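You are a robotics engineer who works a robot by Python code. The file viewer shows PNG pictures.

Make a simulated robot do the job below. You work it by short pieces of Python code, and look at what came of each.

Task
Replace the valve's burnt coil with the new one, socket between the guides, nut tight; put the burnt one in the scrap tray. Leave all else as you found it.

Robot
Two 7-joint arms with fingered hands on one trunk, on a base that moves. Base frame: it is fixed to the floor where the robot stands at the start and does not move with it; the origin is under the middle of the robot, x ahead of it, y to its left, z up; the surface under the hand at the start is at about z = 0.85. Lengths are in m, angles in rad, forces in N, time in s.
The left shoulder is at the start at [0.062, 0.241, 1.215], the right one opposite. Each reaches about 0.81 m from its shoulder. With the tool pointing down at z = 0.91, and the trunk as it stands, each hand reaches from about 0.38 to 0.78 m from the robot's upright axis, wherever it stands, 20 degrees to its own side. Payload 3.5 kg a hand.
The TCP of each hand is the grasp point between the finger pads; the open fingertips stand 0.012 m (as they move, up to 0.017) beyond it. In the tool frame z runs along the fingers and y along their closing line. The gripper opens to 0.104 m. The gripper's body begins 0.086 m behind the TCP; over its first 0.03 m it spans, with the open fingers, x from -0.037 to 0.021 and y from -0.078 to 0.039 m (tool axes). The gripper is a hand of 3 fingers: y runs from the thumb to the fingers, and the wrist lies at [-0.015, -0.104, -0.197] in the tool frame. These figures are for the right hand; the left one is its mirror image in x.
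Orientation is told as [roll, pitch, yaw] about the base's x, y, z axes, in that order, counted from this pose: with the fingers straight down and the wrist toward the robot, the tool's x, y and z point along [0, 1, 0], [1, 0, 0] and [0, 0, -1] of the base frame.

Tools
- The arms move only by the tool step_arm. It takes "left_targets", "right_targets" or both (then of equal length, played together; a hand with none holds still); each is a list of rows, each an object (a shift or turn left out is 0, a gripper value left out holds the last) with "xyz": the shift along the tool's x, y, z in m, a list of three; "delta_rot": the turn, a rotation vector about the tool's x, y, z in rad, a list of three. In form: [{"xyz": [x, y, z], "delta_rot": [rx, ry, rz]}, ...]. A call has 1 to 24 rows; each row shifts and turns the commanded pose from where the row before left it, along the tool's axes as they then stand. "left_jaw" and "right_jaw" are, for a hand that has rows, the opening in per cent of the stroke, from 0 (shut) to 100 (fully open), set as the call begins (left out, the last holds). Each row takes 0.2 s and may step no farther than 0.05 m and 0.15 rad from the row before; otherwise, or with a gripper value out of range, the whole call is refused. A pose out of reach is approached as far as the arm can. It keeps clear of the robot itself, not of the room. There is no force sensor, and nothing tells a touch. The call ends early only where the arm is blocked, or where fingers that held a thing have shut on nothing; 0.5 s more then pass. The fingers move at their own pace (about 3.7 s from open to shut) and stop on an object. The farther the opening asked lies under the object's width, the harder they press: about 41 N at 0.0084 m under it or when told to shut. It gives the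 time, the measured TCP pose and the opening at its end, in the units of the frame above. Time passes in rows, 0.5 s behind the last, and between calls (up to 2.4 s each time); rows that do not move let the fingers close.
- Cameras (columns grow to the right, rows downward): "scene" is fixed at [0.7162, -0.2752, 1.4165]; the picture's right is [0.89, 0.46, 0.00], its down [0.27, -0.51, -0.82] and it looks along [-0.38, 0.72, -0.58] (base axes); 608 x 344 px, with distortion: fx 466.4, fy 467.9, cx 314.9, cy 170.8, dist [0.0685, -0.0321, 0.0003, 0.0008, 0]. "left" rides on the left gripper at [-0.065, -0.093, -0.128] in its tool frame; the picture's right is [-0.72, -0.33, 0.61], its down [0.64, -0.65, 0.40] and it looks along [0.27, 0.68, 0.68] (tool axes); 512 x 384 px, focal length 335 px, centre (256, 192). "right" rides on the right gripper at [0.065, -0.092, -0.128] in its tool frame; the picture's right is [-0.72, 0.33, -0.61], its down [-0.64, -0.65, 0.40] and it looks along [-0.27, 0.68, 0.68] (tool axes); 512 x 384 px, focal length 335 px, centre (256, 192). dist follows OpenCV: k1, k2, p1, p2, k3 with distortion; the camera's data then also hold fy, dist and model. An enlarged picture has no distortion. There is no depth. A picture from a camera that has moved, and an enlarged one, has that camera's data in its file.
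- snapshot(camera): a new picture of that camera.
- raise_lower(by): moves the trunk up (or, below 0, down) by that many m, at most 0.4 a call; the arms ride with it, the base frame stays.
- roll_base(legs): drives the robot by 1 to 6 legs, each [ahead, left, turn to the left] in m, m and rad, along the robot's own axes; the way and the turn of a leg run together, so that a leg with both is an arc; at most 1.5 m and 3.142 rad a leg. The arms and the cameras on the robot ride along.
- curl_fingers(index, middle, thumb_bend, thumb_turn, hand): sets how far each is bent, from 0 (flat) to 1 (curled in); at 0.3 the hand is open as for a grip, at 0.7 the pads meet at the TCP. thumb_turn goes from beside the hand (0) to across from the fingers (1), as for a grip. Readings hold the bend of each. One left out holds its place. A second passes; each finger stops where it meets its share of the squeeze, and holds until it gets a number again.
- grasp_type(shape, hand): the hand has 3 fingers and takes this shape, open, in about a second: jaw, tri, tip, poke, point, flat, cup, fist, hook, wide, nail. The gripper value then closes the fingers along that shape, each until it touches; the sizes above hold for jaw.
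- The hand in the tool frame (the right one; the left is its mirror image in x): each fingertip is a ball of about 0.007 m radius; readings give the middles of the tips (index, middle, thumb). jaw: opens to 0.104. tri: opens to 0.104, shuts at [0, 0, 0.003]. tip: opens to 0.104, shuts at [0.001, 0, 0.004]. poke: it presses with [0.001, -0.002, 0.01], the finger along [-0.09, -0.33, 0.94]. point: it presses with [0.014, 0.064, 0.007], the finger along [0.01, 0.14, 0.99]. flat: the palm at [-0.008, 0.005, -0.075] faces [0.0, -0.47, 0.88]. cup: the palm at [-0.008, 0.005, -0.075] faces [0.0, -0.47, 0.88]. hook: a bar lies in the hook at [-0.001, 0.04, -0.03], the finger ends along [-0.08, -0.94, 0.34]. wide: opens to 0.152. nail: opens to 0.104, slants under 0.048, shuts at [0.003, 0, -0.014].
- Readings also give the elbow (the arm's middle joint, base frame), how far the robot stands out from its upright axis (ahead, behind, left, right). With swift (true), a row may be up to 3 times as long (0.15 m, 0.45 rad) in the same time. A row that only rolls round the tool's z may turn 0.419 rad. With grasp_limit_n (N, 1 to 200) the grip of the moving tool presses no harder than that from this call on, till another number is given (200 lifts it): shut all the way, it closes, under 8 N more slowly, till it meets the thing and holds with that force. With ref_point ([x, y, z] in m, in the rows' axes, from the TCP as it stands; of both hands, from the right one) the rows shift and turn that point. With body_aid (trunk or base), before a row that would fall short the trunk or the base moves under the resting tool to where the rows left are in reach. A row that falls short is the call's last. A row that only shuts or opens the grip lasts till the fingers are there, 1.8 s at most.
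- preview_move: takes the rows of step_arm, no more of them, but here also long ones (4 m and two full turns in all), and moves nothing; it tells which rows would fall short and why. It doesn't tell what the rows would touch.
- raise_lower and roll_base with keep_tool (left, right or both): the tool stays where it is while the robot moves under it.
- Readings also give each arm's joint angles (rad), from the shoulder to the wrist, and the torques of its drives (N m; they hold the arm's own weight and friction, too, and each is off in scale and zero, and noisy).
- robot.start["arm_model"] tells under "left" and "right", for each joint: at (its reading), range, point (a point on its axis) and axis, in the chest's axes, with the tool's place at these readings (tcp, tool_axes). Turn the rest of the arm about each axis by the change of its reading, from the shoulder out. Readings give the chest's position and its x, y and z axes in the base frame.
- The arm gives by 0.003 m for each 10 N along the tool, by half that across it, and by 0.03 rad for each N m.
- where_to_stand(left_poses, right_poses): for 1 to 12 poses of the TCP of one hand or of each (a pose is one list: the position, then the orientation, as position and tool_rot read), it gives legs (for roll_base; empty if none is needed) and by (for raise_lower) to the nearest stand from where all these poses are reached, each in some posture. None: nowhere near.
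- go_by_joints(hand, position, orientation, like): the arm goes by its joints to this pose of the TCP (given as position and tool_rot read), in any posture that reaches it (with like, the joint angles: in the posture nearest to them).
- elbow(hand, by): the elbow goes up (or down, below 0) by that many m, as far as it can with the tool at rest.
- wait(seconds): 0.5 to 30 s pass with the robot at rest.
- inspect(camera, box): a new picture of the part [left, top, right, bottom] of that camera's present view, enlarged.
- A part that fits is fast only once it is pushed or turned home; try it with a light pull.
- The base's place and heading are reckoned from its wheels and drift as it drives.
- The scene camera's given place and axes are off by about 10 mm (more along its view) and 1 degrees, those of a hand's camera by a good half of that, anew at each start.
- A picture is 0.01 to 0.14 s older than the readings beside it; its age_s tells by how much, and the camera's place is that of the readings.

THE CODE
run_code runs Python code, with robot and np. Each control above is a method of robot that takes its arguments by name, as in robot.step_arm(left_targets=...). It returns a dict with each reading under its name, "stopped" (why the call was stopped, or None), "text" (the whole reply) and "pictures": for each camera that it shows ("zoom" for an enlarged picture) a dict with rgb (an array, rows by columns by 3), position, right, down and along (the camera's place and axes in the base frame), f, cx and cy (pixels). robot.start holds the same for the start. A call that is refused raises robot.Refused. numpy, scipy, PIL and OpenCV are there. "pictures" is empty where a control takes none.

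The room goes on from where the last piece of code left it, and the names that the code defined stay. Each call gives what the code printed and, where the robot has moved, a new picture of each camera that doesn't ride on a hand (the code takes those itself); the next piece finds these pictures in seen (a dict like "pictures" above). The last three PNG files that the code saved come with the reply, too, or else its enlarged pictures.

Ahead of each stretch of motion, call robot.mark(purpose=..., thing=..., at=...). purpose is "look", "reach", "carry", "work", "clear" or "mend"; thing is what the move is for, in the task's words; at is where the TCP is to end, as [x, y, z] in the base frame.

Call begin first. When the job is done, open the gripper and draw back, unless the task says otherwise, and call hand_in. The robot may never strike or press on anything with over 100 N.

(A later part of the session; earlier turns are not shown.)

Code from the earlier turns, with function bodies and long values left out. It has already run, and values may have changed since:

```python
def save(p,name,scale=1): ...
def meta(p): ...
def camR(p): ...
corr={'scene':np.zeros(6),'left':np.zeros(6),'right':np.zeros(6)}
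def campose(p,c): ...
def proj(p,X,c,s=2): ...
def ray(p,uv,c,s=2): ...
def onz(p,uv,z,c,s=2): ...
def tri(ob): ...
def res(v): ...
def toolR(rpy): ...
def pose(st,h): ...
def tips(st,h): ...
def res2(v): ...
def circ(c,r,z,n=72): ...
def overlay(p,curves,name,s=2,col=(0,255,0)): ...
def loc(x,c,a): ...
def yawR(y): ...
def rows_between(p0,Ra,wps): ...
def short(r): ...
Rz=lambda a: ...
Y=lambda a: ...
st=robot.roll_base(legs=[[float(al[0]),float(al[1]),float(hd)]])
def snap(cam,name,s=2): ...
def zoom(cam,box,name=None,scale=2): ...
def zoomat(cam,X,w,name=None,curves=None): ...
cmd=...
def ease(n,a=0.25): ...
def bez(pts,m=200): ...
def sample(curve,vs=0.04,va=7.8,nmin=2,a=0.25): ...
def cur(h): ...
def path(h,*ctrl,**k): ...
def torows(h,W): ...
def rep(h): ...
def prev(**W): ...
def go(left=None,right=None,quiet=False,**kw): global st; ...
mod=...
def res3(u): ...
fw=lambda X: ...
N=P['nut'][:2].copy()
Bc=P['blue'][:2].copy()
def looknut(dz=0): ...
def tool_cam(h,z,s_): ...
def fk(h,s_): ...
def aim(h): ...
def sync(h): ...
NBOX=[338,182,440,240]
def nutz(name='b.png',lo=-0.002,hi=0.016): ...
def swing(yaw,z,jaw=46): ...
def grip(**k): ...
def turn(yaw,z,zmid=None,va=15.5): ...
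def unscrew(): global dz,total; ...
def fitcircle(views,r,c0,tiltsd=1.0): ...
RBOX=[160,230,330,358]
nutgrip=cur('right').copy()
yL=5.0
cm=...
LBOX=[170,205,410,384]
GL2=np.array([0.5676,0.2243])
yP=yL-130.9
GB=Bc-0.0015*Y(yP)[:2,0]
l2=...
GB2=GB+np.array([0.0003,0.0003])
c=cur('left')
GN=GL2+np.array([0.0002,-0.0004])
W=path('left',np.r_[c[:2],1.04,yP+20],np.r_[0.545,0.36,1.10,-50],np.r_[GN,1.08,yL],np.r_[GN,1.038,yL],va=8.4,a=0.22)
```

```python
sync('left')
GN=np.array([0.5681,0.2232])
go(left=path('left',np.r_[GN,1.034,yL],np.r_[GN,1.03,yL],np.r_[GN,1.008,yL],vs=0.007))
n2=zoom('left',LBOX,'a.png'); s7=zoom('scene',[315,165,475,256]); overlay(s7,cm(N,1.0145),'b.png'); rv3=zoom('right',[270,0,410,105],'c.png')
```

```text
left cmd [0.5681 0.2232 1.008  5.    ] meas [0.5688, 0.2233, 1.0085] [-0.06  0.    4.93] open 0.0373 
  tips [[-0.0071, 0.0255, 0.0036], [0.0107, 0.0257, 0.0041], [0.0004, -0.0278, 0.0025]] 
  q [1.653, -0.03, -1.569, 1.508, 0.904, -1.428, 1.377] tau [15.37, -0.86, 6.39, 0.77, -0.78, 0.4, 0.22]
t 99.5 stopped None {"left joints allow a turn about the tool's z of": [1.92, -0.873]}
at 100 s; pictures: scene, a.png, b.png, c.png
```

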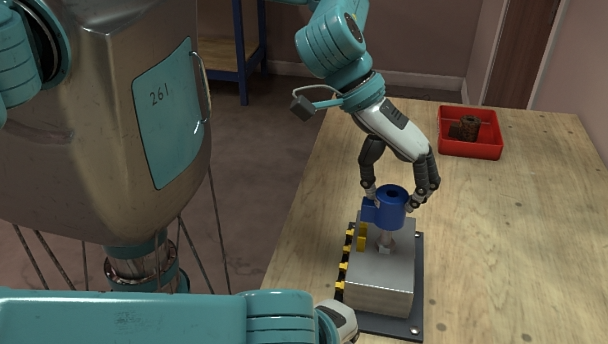

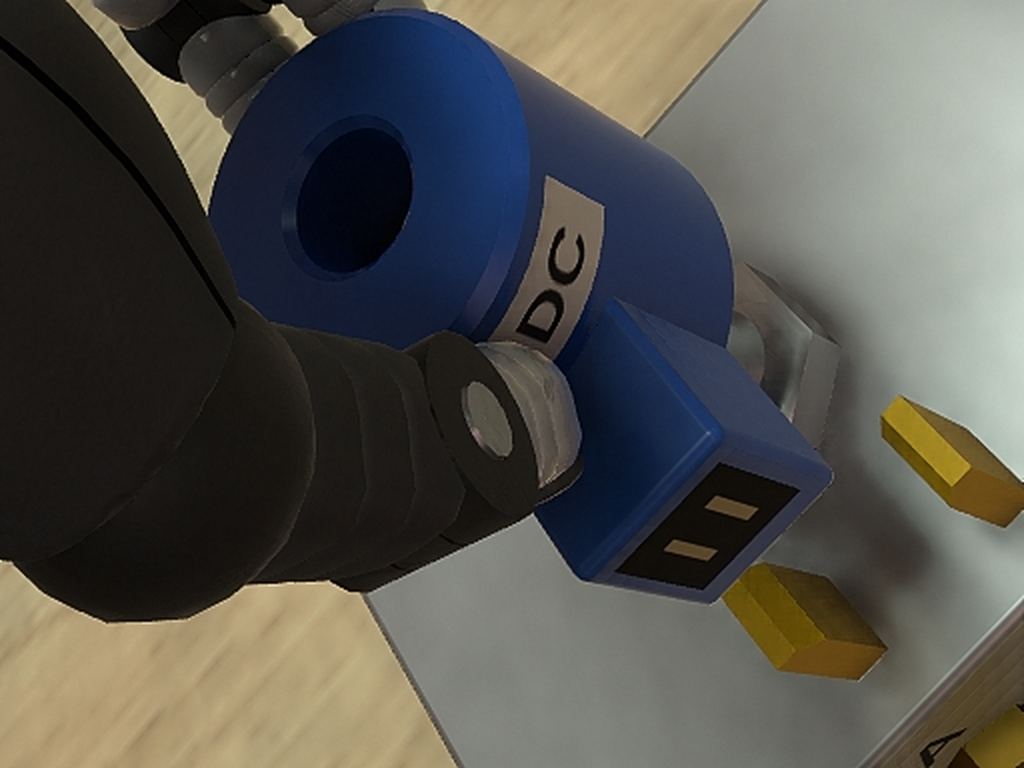

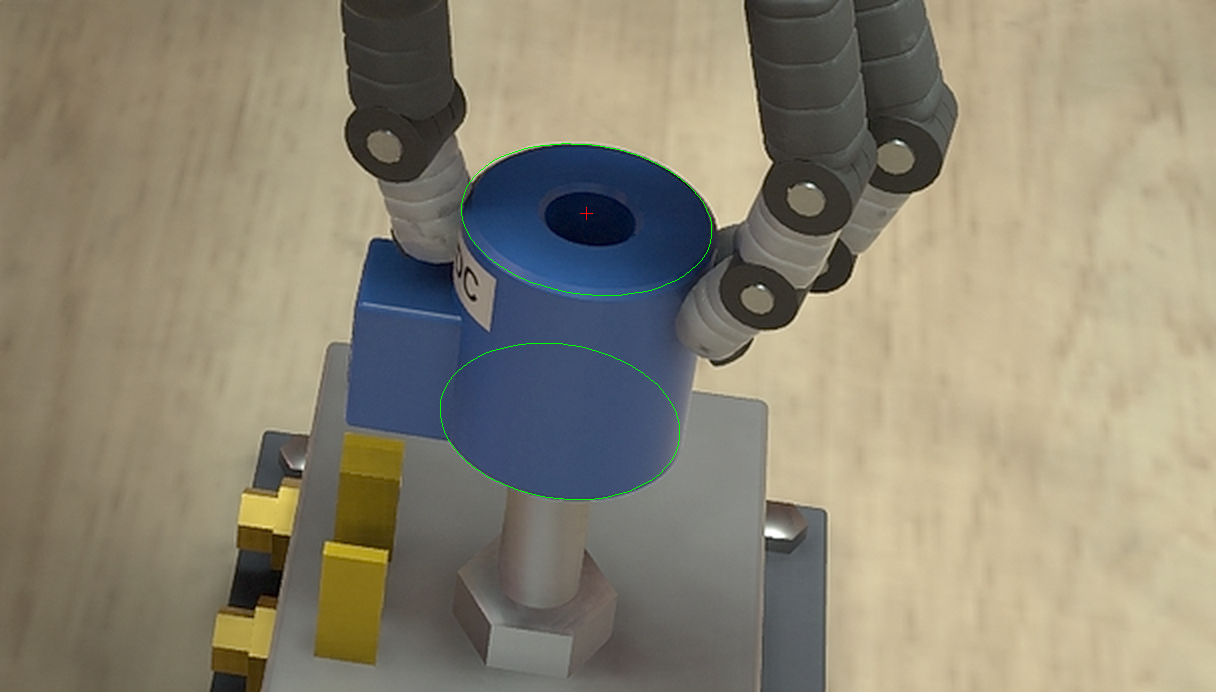

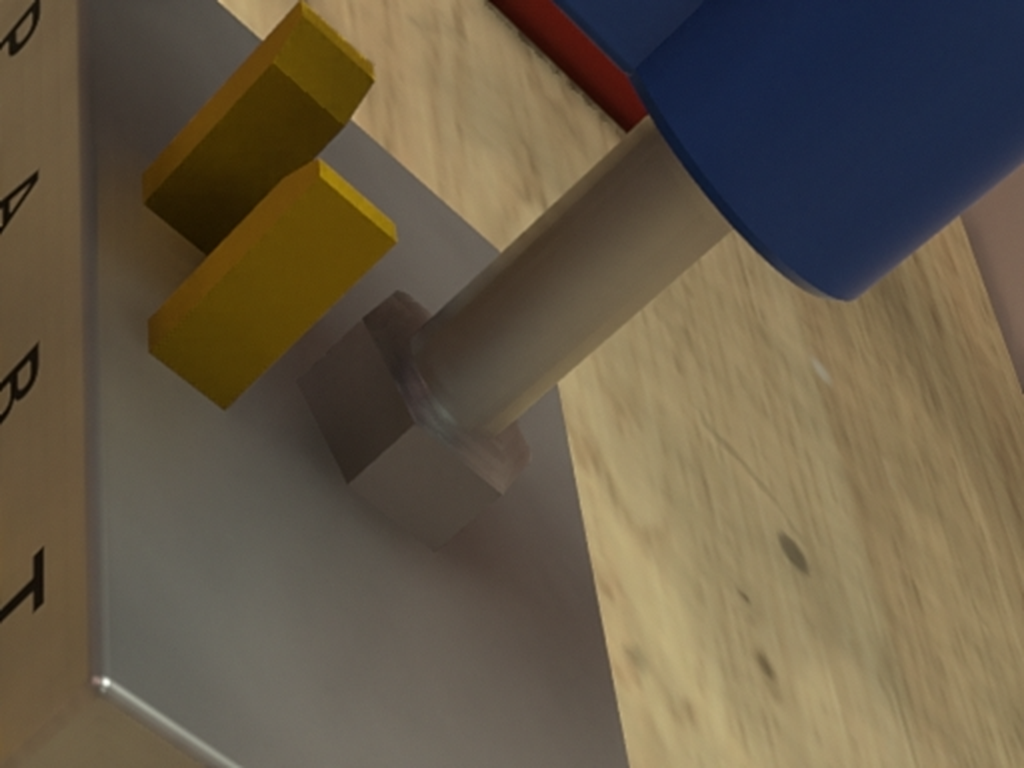

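```python
GN2=np.array([0.5678,0.2234])
go(left=path('left',np.r_[GN2,0.9662,yL+0.5],vs=0.009))
n3=zoom('left',LBOX,'a.png'); s8=zoom('scene',[325,182,455,256],'b.png'); rv4=zoom('right',[270,0,410,105],'c.png')
```

```text
left cmd [0.5678 0.2234 0.9662 5.5   ] meas [0.5676, 0.2248, 0.9692] [-0.11 -0.17  5.39] open 0.0375 
  tips [[-0.0071, 0.0255, 0.0036], [0.0107, 0.0257, 0.0041], [-0.0004, -0.0268, 0.0027]] 
  q [1.599, -0.033, -1.635, 1.504, 0.84, -1.379, 1.431] tau [12.99, -0.92, 4.91, 1.61, 0.11, -0.16, 0.1]
t 101.2 stopped None {"left joints allow a turn about the tool's z of": [1.92, -0.873]}
at 101 s; pictures: scene, a.png, b.png, c.png
```

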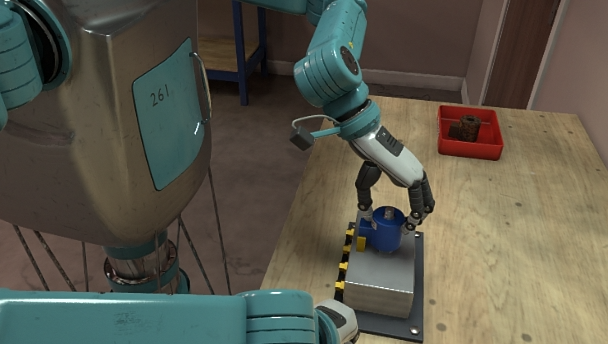

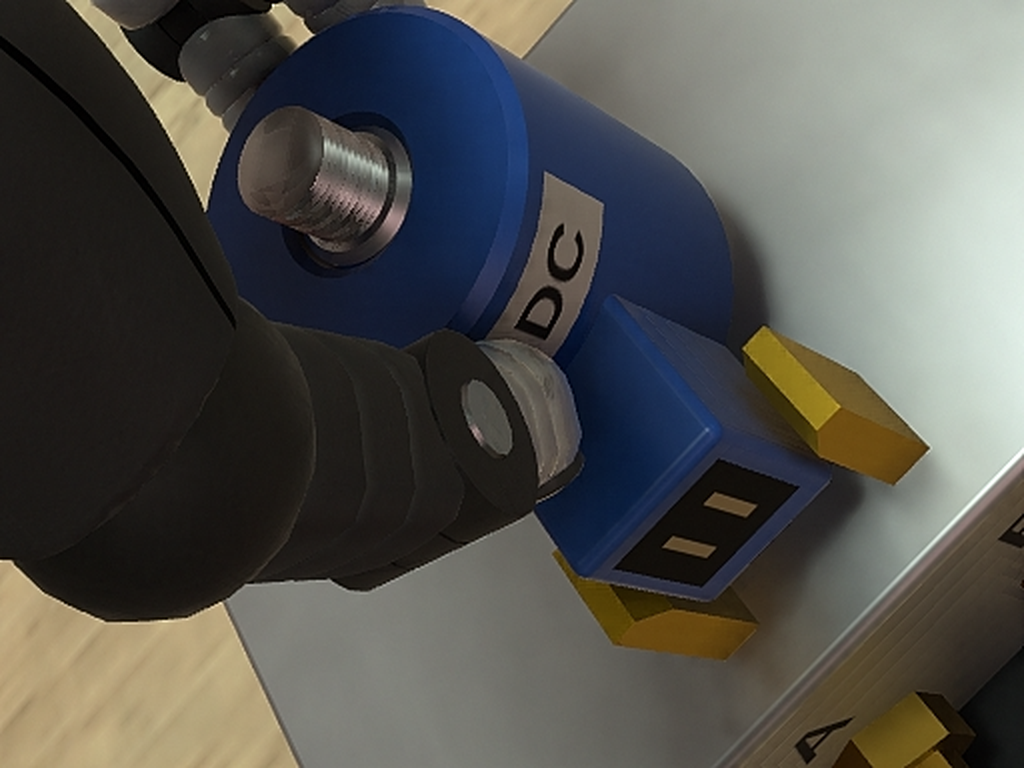

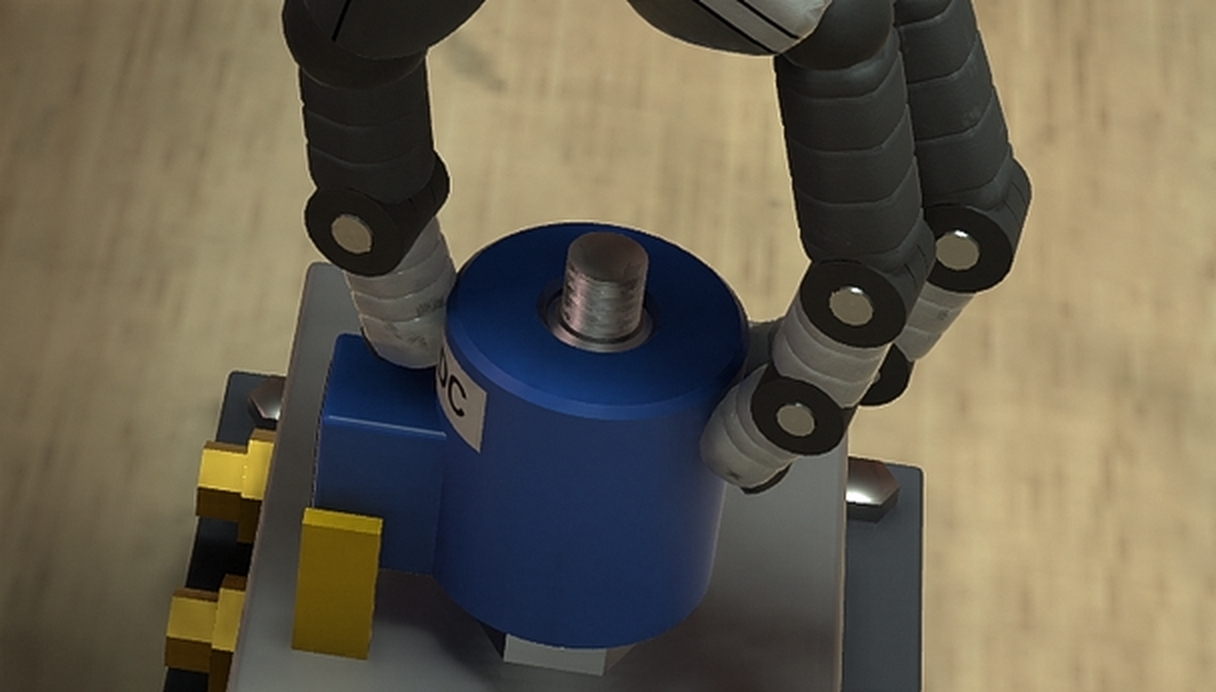

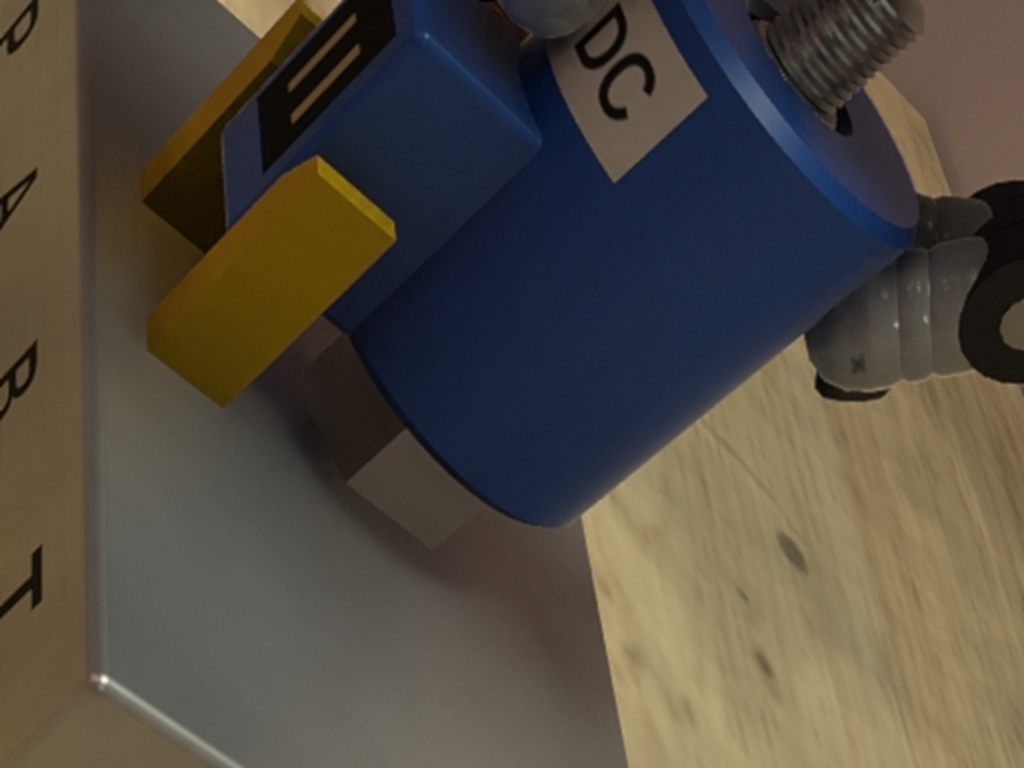

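```python
def campix(h,pos,yaw,X):
    R=Y(yaw); o=np.array(pos)+R@np.array([-0.065,-0.093,-0.128]); Rc=R@np.array([[-0.72,-0.33,0.61],[0.64,-0.65,0.40],[0.27,0.68,0.68]]).T
    q=(np.array(X)-o)@Rc; return 335*q[:2]/q[2]+[256,192]
LP=np.array([0.47,0.53,1.06,-62]); print(campix('left',LP[:3],LP[3],np.r_[N,1.0]))
sync('left'); sync('right'); c=cur('left')
WL=path('left',np.r_[c[:2],1.07,5],np.r_[c[:2]+[0,0.03],1.07,3],LP,nmin=14,a=0.25)
WR=path('right',np.r_[0.575,0.01,1.03,100],np.r_[nutgrip[:2]+[0,-0.03],1.06,172],np.r_[nutgrip[:2],1.008,180],nmin=16)
n=len(WR)+4
WR=np.vstack([[cur('right')]*4,WR]); WL=np.vstack([WL,[WL[-1]]*(n-len(WL))]); print(np.c_[WL,WR])
h2=zoom('right',RBOX,'c.png')
if prev(left=WL,right=WR):
    robot.mark(purpose='clear',thing='new coil',at=LP[:3].tolist())
    go(left=[cur('left')],left_jaw=63)
    robot.mark(purpose='carry',thing='nut',at=nutgrip[:3].tolist())
    go(left=WL,right=WR)
    print(aim('right').mean(0),fk('right',st))
    h3=zoom('right',RBOX,'a.png'); s9=zoom('scene',NBOX); overlay(s9,mod(N,.0222),'b.png'); l5=zoomat('left',np.r_[N,.99],86,'c.png',mod(N,.0222)+cm(N,.974))
```

```text
[234.8395  40.2852]
[[  0.5676   0.2239   0.9763   5.4397   0.5745   0.0049   0.9001  85.    ]
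 [  0.5675   0.2252   0.997    5.1891   0.5745   0.0049   0.9001  85.    ]
 [  0.566    0.2332   1.0268   3.8038   0.5745   0.0049   0.9001  85.    ]
 [  0.5596   0.2585   1.0503  -1.0512   0.5745   0.0049   0.9001  85.    ]
 [  0.55     0.2915   1.0596  -7.8737   0.5746   0.0057   0.9104  86.3374]
 [  0.5399   0.3239   1.063  -14.8706   0.5745   0.0095   0.9297  89.7055]
 [  0.5297   0.3556   1.0641 -21.8676   0.5742   0.0185   0.9525  95.3825]
 [  0.5194   0.3868   1.0641 -28.8645   0.5738   0.0324   0.9736 102.7077]
 [  0.509    0.4175   1.0636 -35.8614   0.5732   0.0476   0.9894 110.0329]
 [  0.4986   0.4479   1.0628 -42.8584   0.5726   0.0638   1.0018 117.3581]
 [  0.4882   0.4781   1.0618 -49.8553   0.572    0.0806   1.0117 124.6833]
 [  0.4791   0.504    1.0609 -55.9027   0.5713   0.0979   1.0195 132.0084]
 [  0.4731   0.5213   1.0603 -59.9509   0.5707   0.1156   1.0254 139.3336]
 [  0.47     0.53     1.06   -62.       0.57     0.1338   1.0296 146.6588]
 [  0.47     0.53     1.06   -62.       0.5693   0.1524   1.0318 153.984 ]
 [  0.47     0.53     1.06   -62.       0.5686   0.1715   1.0319 161.3092]
 [  0.47     0.53     1.06   -62.       0.568    0.1911   1.0291 168.6344]
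 [  0.47     0.53     1.06   -62.       0.5675   0.2069   1.0235 174.3114]
 [  0.47     0.53     1.06   -62.       0.5673   0.2184   1.0157 178.1571]
 [  0.47     0.53     1.06   -62.       0.5672   0.2245   1.008  180.    ]]
preview: ['every row is in reach']
left cmd [0.5676 0.2237 0.9658 5.5   ] meas [0.5674, 0.2232, 0.9674] [ 0.06 -0.06  5.39] open 0.0656 
  tips [[-0.0059, 0.0399, 0.004], [0.0106, 0.0401, 0.0045], [0.0001, -0.0416, 0.0036]] 
  q [1.597, -0.035, -1.637, 1.501, 0.841, -1.381, 1.429] tau [14.76, -1.06, 5.47, 0.87, -0.5, 0.27, 0.18]
t 102.6 stopped None {"left joints allow a turn about the tool's z of": [1.92, -0.873]}
left cmd [  0.47   0.53   1.06 -62.  ] meas [0.4702, 0.53, 1.0597] [  0.06  -0.34 -62.17] open 0.0656 
  tips [[-0.0059, 0.0399, 0.004], [0.0106, 0.0401, 0.0045], [0.0001, -0.0416, 0.0036]] 
  q [1.569, 0.946, -1.265, 1.655, 1.93, -1.276, -0.702] tau [12.37, 0.33, 5.67, 0.89, 0.42, 0.57, 0.16]
right cmd [  0.5672   0.2245   1.008  180.    ] meas [0.5686, 0.2241, 1.0088] [ -0.17   0.17 179.91] open 0.0227 
  tips [[0.006, 0.0178, 0.0037], [-0.0102, 0.0169, 0.0042], [-0.0001, -0.0222, 0.0024]] 
  q [1.738, 0.195, -1.733, 0.852, 2.239, -1.857, -2.145] tau [14.51, 0.51, 4.88, 0.1, 0.36, -0.21, 0.15]
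t 107.0 stopped None {"left joints allow a turn about the tool's z of": [2.269, -3.84], "right joints allow a turn about the tool's z of": [1.92, -0.873]}
[0.5676 0.2249 1.0078] [0.5673 0.225  1.0082]
at 107 s; pictures: scene, a.png, b.png, c.png
```

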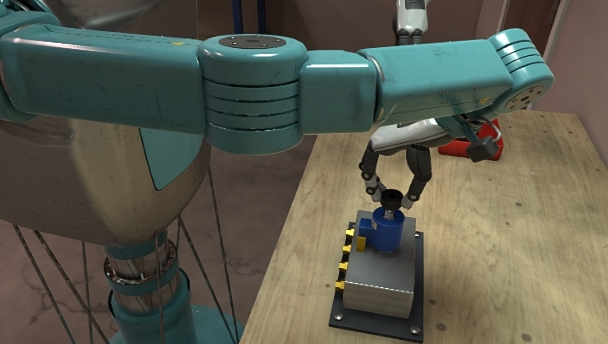

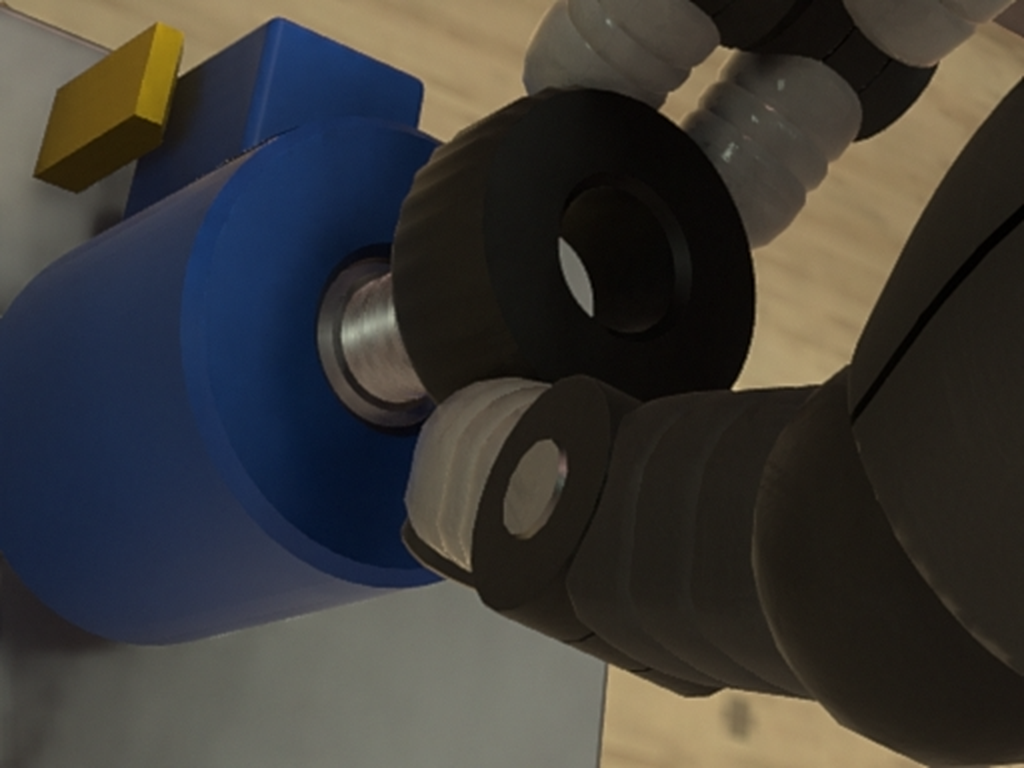

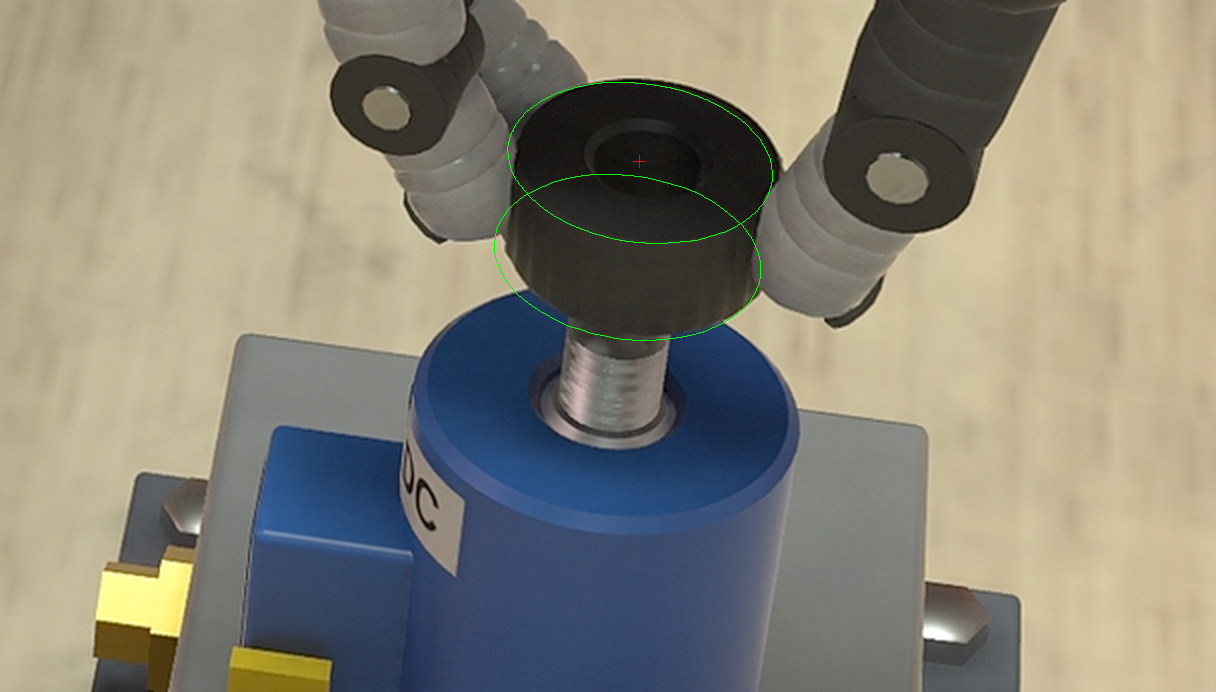

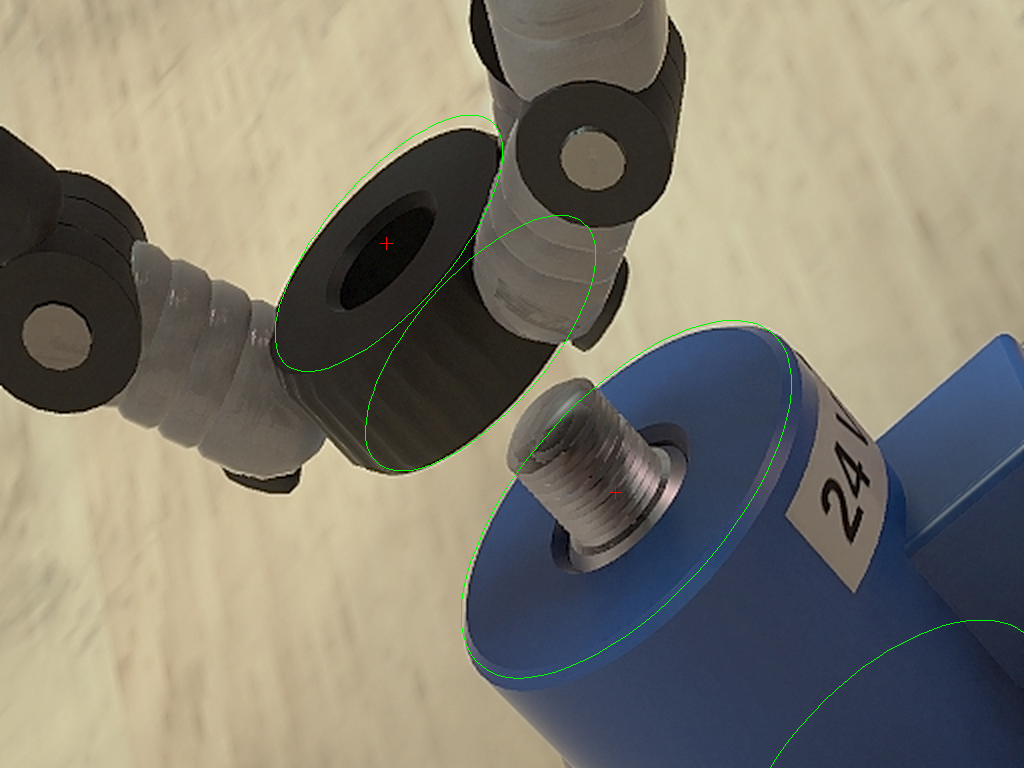

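```python
sync('right')
G=np.array([0.5669,0.2243])
go(right=path('right',np.r_[G,1.005,180],np.r_[G,1.002,182],np.r_[G,0.9885,188],vs=0.005))
print(aim('right').mean(0),fk('right',st))
h4=zoom('right',RBOX,'a.png'); dz=nutz(); l6=zoomat('left',np.r_[N,.98],86,'c.png',mod(N,dz)+cm(N,.974))
```

```text
right cmd [  0.5669   0.2243   0.9885 188.    ] meas [0.5673, 0.2248, 0.9903] [  -0.11   -0.34 -172.46] open 0.0227 
  tips [[0.006, 0.0178, 0.0037], [-0.0102, 0.0169, 0.0042], [-0.0001, -0.0222, 0.0024]] 
  q [1.702, 0.138, -1.747, 0.782, 2.182, -1.908, -2.292] tau [14.31, -0.36, 3.73, -0.55, 0.04, -0.23, 0.02]
t 108.3 stopped None {"right joints allow a turn about the tool's z of": [1.92, -0.873]}
[0.5671 0.2242 0.9886] [0.5665 0.2237 0.9901]
nut dz mm 4.0 score 1.49
at 108 s; pictures: scene, a.png, b.png, c.png
```

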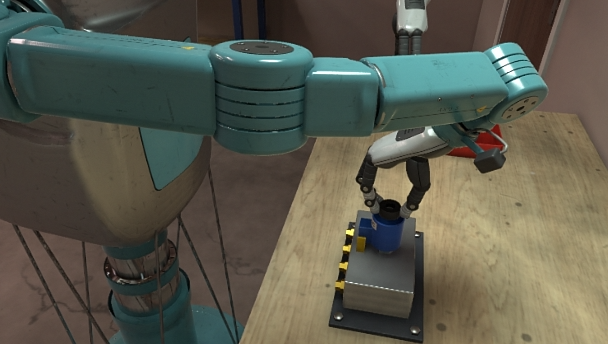

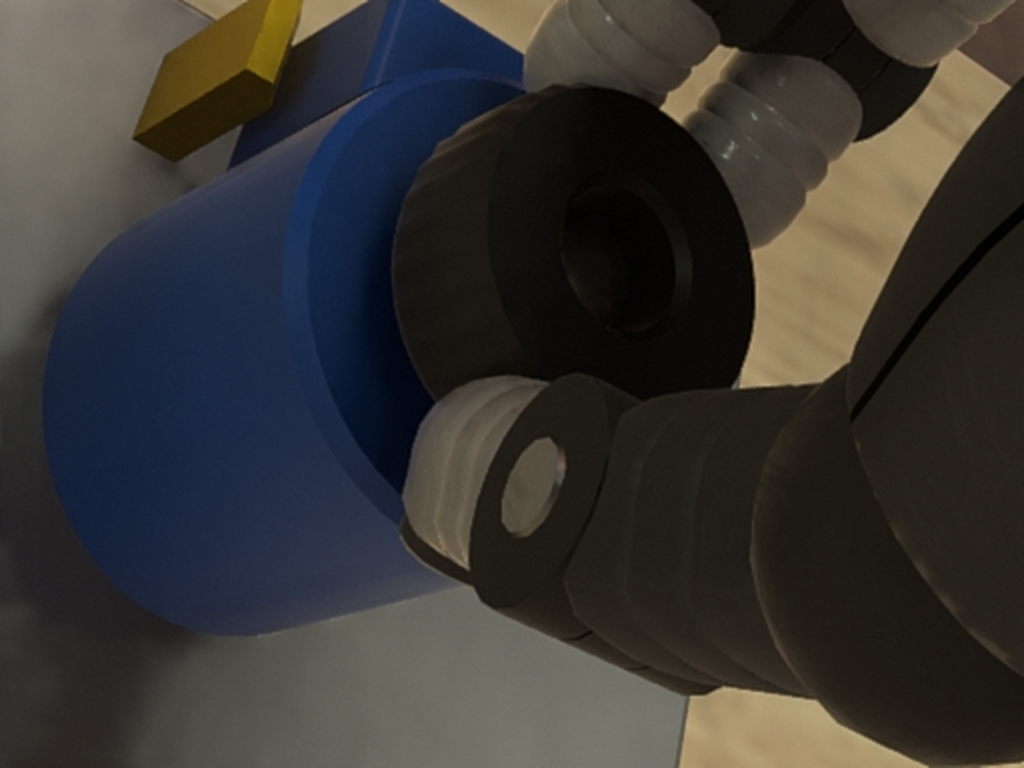

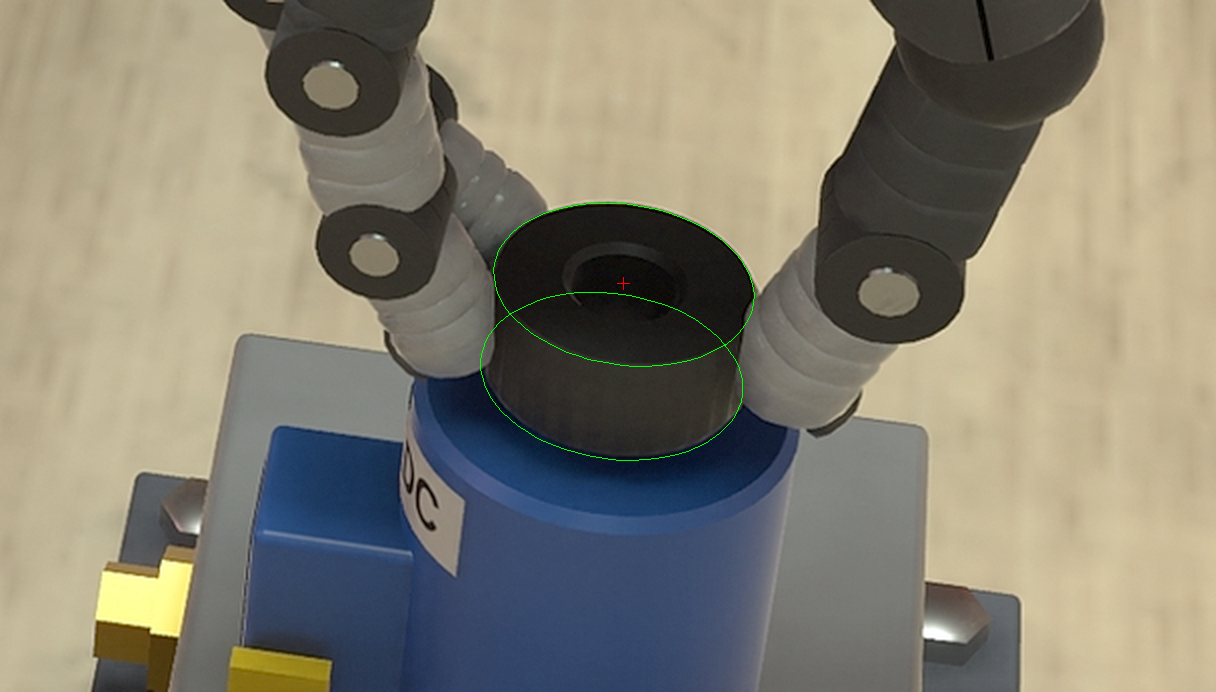

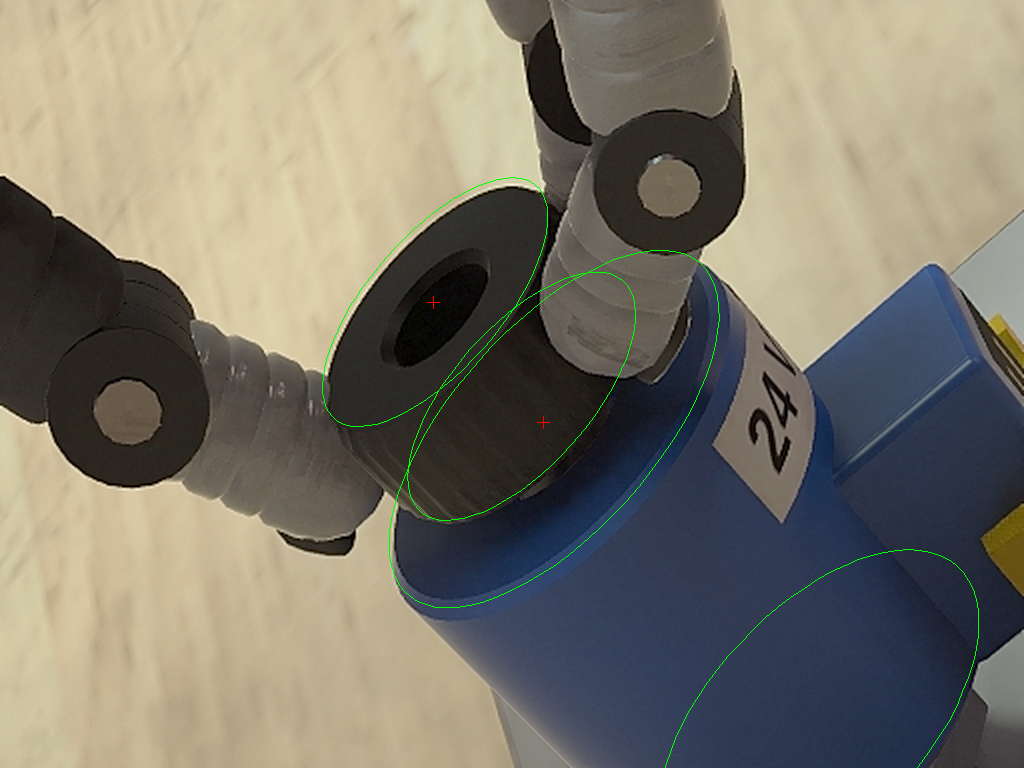

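```python
Na=np.array([0.5674,0.2254]); ex=0.0012
def onaxis(W):
    W=np.array(W,float)
    for w in W: w[:2]=Na+ex*Y(w[3])[:2,0]
    return W
sync('right')
W=onaxis(path('right',np.r_[Na,0.9882,55],va=8.4,a=0.2)); print(len(W))
if prev(right=W):
    robot.mark(purpose='work',thing='nut',at=[float(Na[0]),float(Na[1]),0.988])
    go(right=W)
    print(aim('right').mean(0),fk('right',st))
    h5=zoom('right',RBOX,'a.png'); dz=nutz(); l7=zoomat('left',np.r_[N,.98],86,'c.png',mod(N,dz)+cm(N,.974))
```

```text
19
preview: ['every row is in reach']
right cmd [ 0.5664  0.2261  0.9882 55.    ] meas [0.5679, 0.2261, 0.9889] [ 0.06 -0.11 54.89] open 0.0227 
  tips [[0.006, 0.0178, 0.0037], [-0.0102, 0.0169, 0.0042], [-0.0011, -0.0214, 0.003]] 
  q [2.086, 0.672, -2.166, 1.972, 1.22, -0.628, 0.852] tau [10.3, -1.92, 4.97, 0.95, 0.31, 0.56, 0.26]
t 112.4 stopped None {"right joints allow a turn about the tool's z of": [2.618, -0.175]}
[0.5663 0.2258 0.9888] [0.5667 0.2268 0.9892]
nut dz mm 3.7 score 1.15
at 112 s; pictures: scene, a.png, b.png, c.png
```

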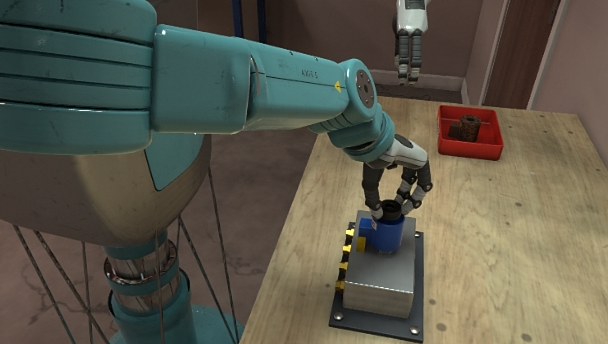

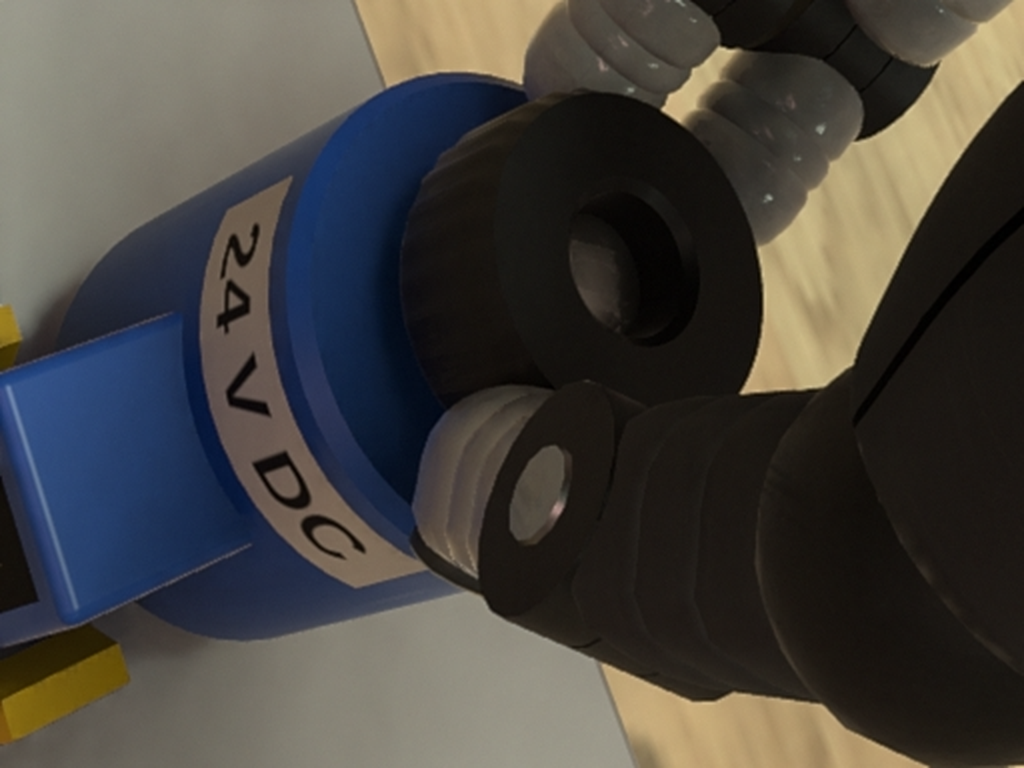

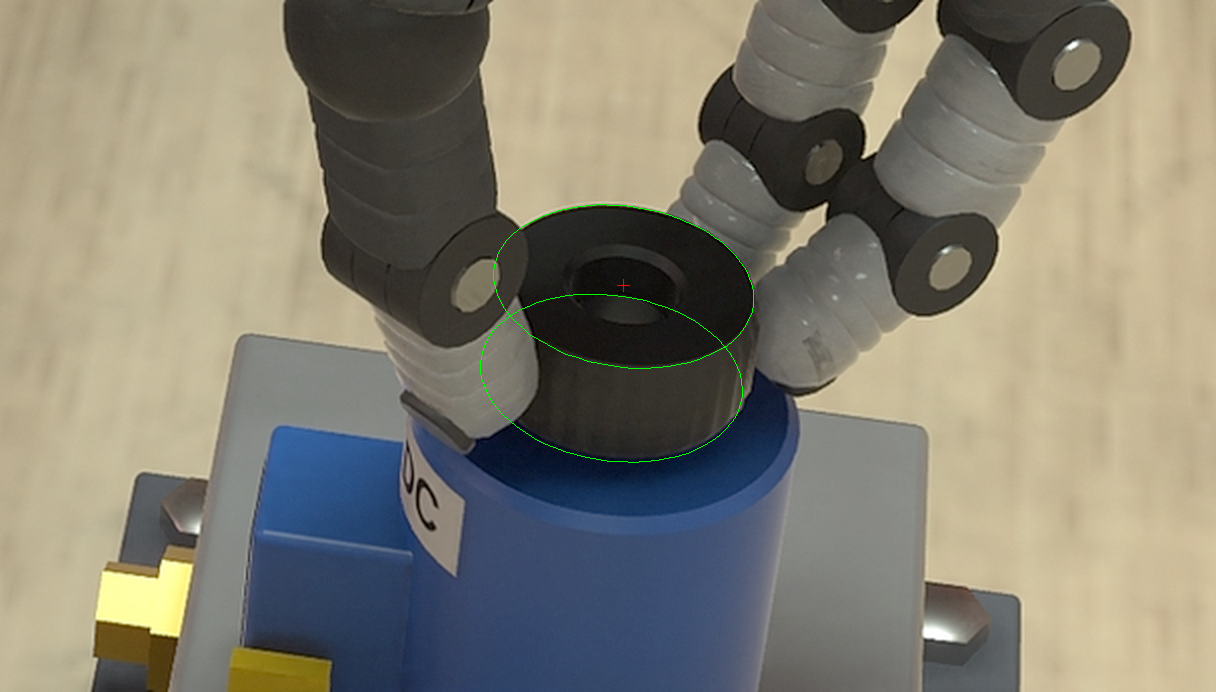

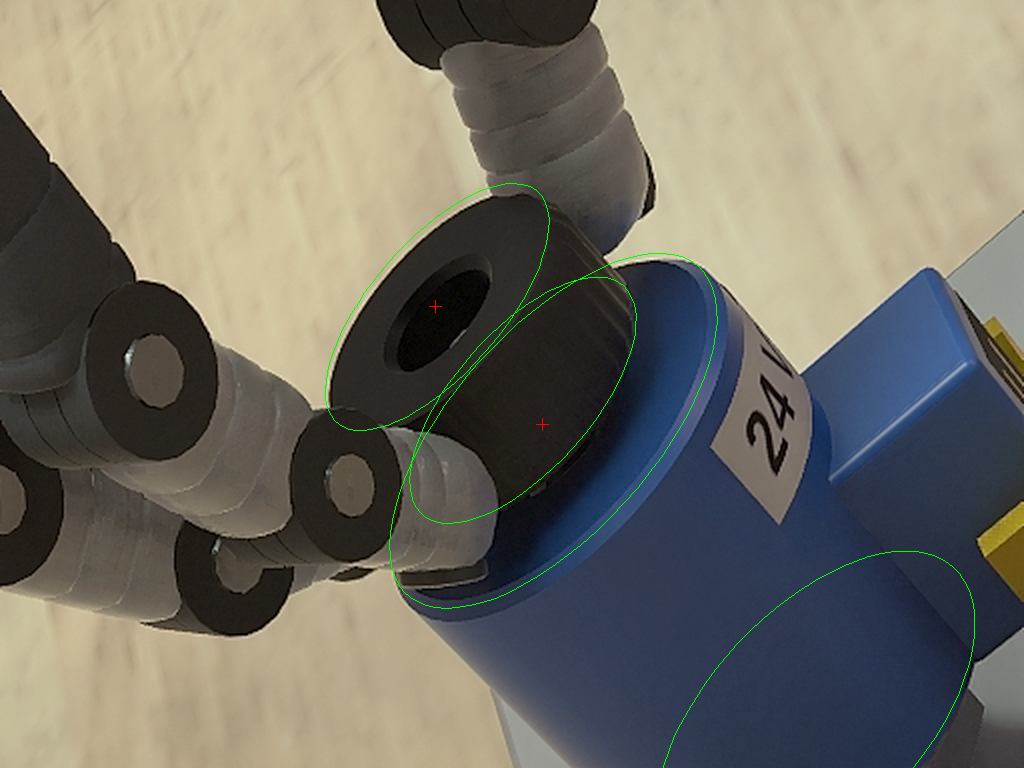

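```python
def roll(yaw,z,va=15.5,jaw=None,**k):
    # roll about the nut's axis (ref_point), sinking to z
    global st
    sync('right'); c=cur('right'); ref=np.array([-ex,0,0])
    W=path('right',np.r_[c[:2],z,yaw],va=va,a=0.2)
    ys=np.diff(np.r_[c[3],W[:,3]]); zs=np.diff(np.r_[c[2],W[:,2]])
    rows=[{'xyz':[0,0,float(-b)],'delta_rot':[0,0,float(-np.radians(a))]} for a,b in zip(ys,zs)]
    err=np.r_[Na-(c[:2]-ex*Y(c[3])[:2,0]),0]
    rows[0]['xyz']=(np.array(rows[0]['xyz'])+Y(c[3]).T@err).tolist()
    if jaw is not None: rows=[{'xyz':[0,0,0]}]+rows; k['right_jaw']=jaw
    assert prev(right=onaxis(W))
    st=robot.step_arm(right_targets=rows,ref_point=ref.tolist(),**k)
    w=onaxis(W)[-1]; cmd['right']=[w[:3].copy(),float(yaw),Y(yaw)]
    rep('right'); print('t',st['clock'],'stopped',st['stopped'],'axis err was',err[:2])
def mk(p,z): robot.mark(purpose=p,thing='nut',at=[float(Na[0]),float(Na[1]),float(z)])
roll(-90,0.9883)
mk('reach',0.9895); roll(200,0.9895,va=20,jaw=43)
dz=nutz()
```

```text
preview: ['every row is in reach']
right cmd [  0.5686   0.2254   0.9883 -90.    ] meas [0.5679, 0.2245, 0.9887] [  0.52  -0.4  -90.07] open 0.0225 
  tips [[0.0069, 0.019, 0.0034], [-0.0107, 0.0178, 0.0036], [-0.0003, -0.02, 0.0029]] 
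  q [1.895, 0.026, -2.032, 1.194, 1.801, -1.876, 2.927] tau [12.62, -0.13, 4.84, -1.78, -0.48, 0.78, 0.16]
t 114.9 stopped None axis err was [0.0001 0.0003]
preview: ['every row is in reach']
right cmd [  0.5678   0.2243   0.9895 200.    ] meas [0.5684, 0.2241, 0.9891] [  -0.17   -0.29 -160.2 ] open 0.0449 
  tips [[0.0058, 0.0289, 0.0045], [-0.0104, 0.0297, 0.0051], [-0.0004, -0.0309, 0.0029]] 
  q [1.695, 0.075, -1.737, 0.728, 2.084, -1.998, -2.485] tau [15.65, 0.03, 3.28, 0.44, 0.21, -0.37, 0.11]
t 120.2 stopped None axis err was [ 0.0006 -0.0006]
nut dz mm 3.2 score 1.76
at 120 s; pictures: scene, b.png
```

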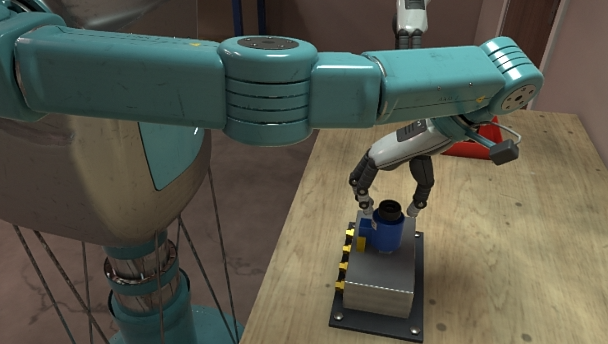

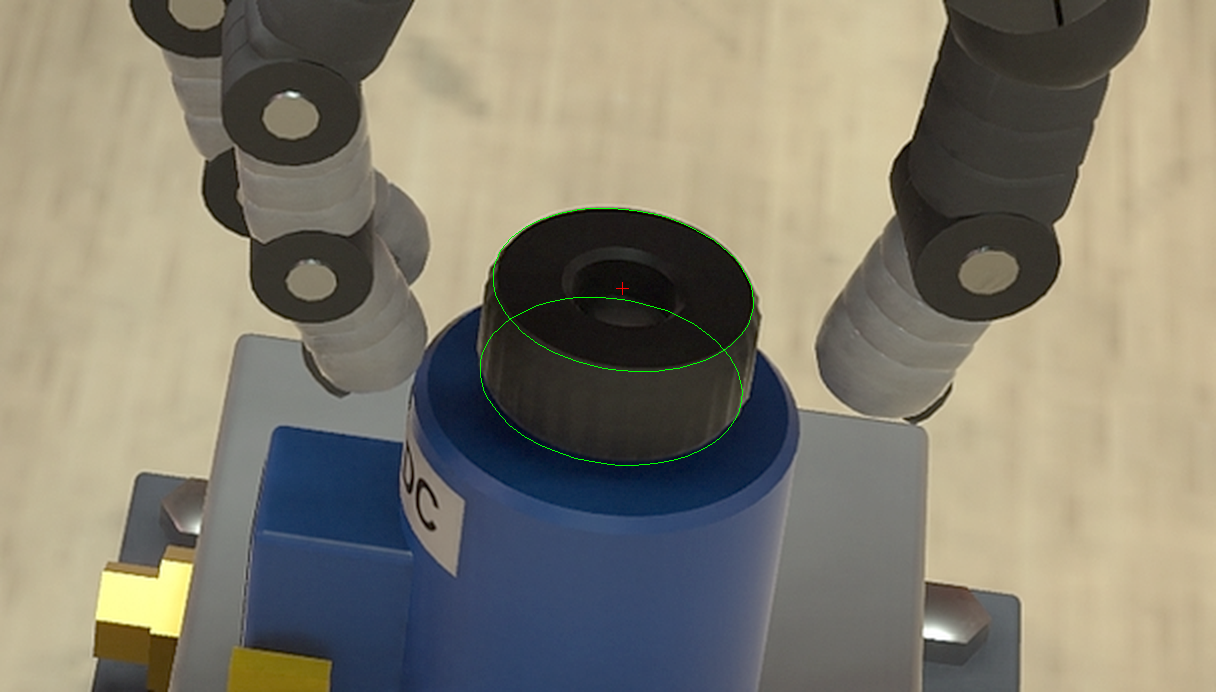

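```python
done=278
for k in range(3):
    d0=dz; y0=cur('right')[3]
    grip(grasp_limit_n=20); sync('right'); z1=cur('right')[2]
    mk('work',z1-0.0008); roll(-96,z1-0.0008); done+=y0+96
    if st['stopped']: break
    zn=0.9864+d0-0.0008
    mk('reach',zn); roll(208,zn,va=20,jaw=43)
    dz=nutz(); print('DONE',done)
    if st['stopped'] or abs(d0-dz-0.00083)>0.0003: print('changed'); break
```

```text
right cmd [  0.5678   0.2243   0.9895 200.    ] meas [0.5689, 0.2242, 0.9889] [   0.     -0.29 -160.26] open 0.0243 
  tips [[0.006, 0.0192, 0.0034], [-0.0106, 0.0196, 0.0036], [-0.0006, -0.0196, 0.0037]] 
  q [1.695, 0.072, -1.738, 0.724, 2.082, -1.998, -2.484] tau [14.55, -1.66, 4.0, -0.12, 0.58, -0.39, 0.0]
t 122.0 stopped None {"right joints allow a turn about the tool's z of": [2.094, -0.524]}
preview: ['every row is in reach']
right cmd [  0.5686   0.2253   0.9883 -96.    ] meas [0.5687, 0.2255, 0.9883] [  0.17  -0.17 -96.14] open 0.0235 
  tips [[0.0065, 0.019, 0.0039], [-0.0119, 0.018, 0.0038], [0.0018, -0.02, 0.0024]] 
  q [1.894, 0.005, -2.054, 1.127, 1.874, -1.881, 2.974] tau [15.1, -0.19, 5.32, -1.76, 0.26, -0.39, 0.14]
t 126.9 stopped None axis err was [-0.001   0.0003]
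preview: ['every row is in reach']
right cmd [  0.568    0.2243   0.9888 208.    ] meas [0.5689, 0.2252, 0.9886] [  -0.06    0.06 -152.35] open 0.0442 
  tips [[0.0052, 0.0297, 0.0032], [-0.0117, 0.0304, 0.0038], [0.0008, -0.0318, 0.0033]] 
  q [1.712, 0.037, -1.796, 0.719, 2.066, -2.012, -2.615] tau [15.33, -0.64, 3.74, -0.62, 0.21, -0.55, 0.08]
t 132.3 stopped None axis err was [0.0006 0.0003]
nut dz mm 2.4 score 1.8
DONE 574.0
right cmd [  0.568    0.2243   0.9888 208.    ] meas [0.5676, 0.2233, 0.9877] [   0.     -0.11 -152.18] open 0.0244 
  tips [[0.0061, 0.02, 0.0039], [-0.0115, 0.0174, 0.0039], [0.0005, -0.02, 0.003]] 
  q [1.712, 0.038, -1.796, 0.723, 2.066, -2.012, -2.615] tau [15.33, 0.67, 3.59, -0.36, 0.19, -0.25, 0.18]
t 134.0 stopped None {"right joints allow a turn about the tool's z of": [2.269, -0.524]}
preview: ['every row is in reach']
right cmd [  0.5686   0.2253   0.9884 -96.    ] meas [0.5685, 0.2258, 0.9878] [ -0.06   0.06 -96.31] open 0.0232 
  tips [[0.0061, 0.02, 0.0039], [-0.0123, 0.0188, 0.0027], [0.0005, -0.02, 0.003]] 
  q [1.897, 0.01, -2.049, 1.133, 1.876, -1.885, 2.976] tau [15.74, 0.64, 5.45, -2.43, -0.24, -0.05, 0.18]
t 139.1 stopped None axis err was [ 0.0001 -0.    ]
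preview: ['every row is in reach']
right cmd [  0.568    0.2243   0.988  208.    ] meas [0.5661, 0.2249, 0.9874] [  -0.06   -0.29 -152.06] open 0.0457 
  tips [[0.0057, 0.0293, 0.004], [-0.0111, 0.0286, 0.0031], [0.0007, -0.0305, 0.0033]] 
  q [1.71, 0.037, -1.799, 0.719, 2.068, -2.014, -2.618] tau [14.74, 0.0, 3.49, -0.83, 0.13, -0.54, 0.15]
t 144.4 stopped None axis err was [-0.0002 -0.0004]
nut dz mm 1.5 score 1.79
DONE 878.0
right cmd [  0.568    0.2243   0.988  208.    ] meas [0.5682, 0.2249, 0.9874] [   0.06   -0.23 -152.12] open 0.0273 
  tips [[0.0065, 0.0192, 0.0028], [-0.0111, 0.0179, 0.003], [0.0001, -0.021, 0.0034]] 
  q [1.71, 0.037, -1.799, 0.719, 2.066, -2.012, -2.615] tau [15.22, -0.4, 3.27, -0.52, 0.34, -0.6, 0.12]
t 146.2 stopped None {"right joints allow a turn about the tool's z of": [2.269, -0.524]}
preview: ['every row is in reach']
right cmd [  0.5686   0.2253   0.9873 -96.    ] meas [0.5686, 0.2254, 0.9873] [  0.34   0.   -95.97] open 0.0227 
  tips [[0.0056, 0.0191, 0.0036], [-0.0113, 0.0179, 0.0044], [0.0015, -0.0198, 0.0034]] 
  q [1.868, 0.026, -2.004, 1.141, 1.824, -1.906, 2.99] tau [15.21, 1.58, 4.89, -2.48, -0.71, -0.52, 0.22]
t 151.3 stopped None axis err was [0.     0.0001]
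preview: ['every row is in reach']
right cmd [  0.568    0.2243   0.9871 208.    ] meas [0.5686, 0.2248, 0.9864] [  -0.11   -0.11 -152.18] open 0.0439 
  tips [[0.006, 0.0292, 0.0041], [-0.0107, 0.0292, 0.0035], [0.0, -0.0313, 0.0028]] 
  q [1.705, 0.044, -1.782, 0.731, 2.054, -2.012, -2.608] tau [14.24, 0.54, 3.8, 0.44, 0.13, -0.44, 0.18]
t 156.8 stopped None axis err was [0.0003 0.0001]
nut dz mm 0.7 score 1.79
DONE 1182.0
at 157 s; pictures: scene, b.png
```

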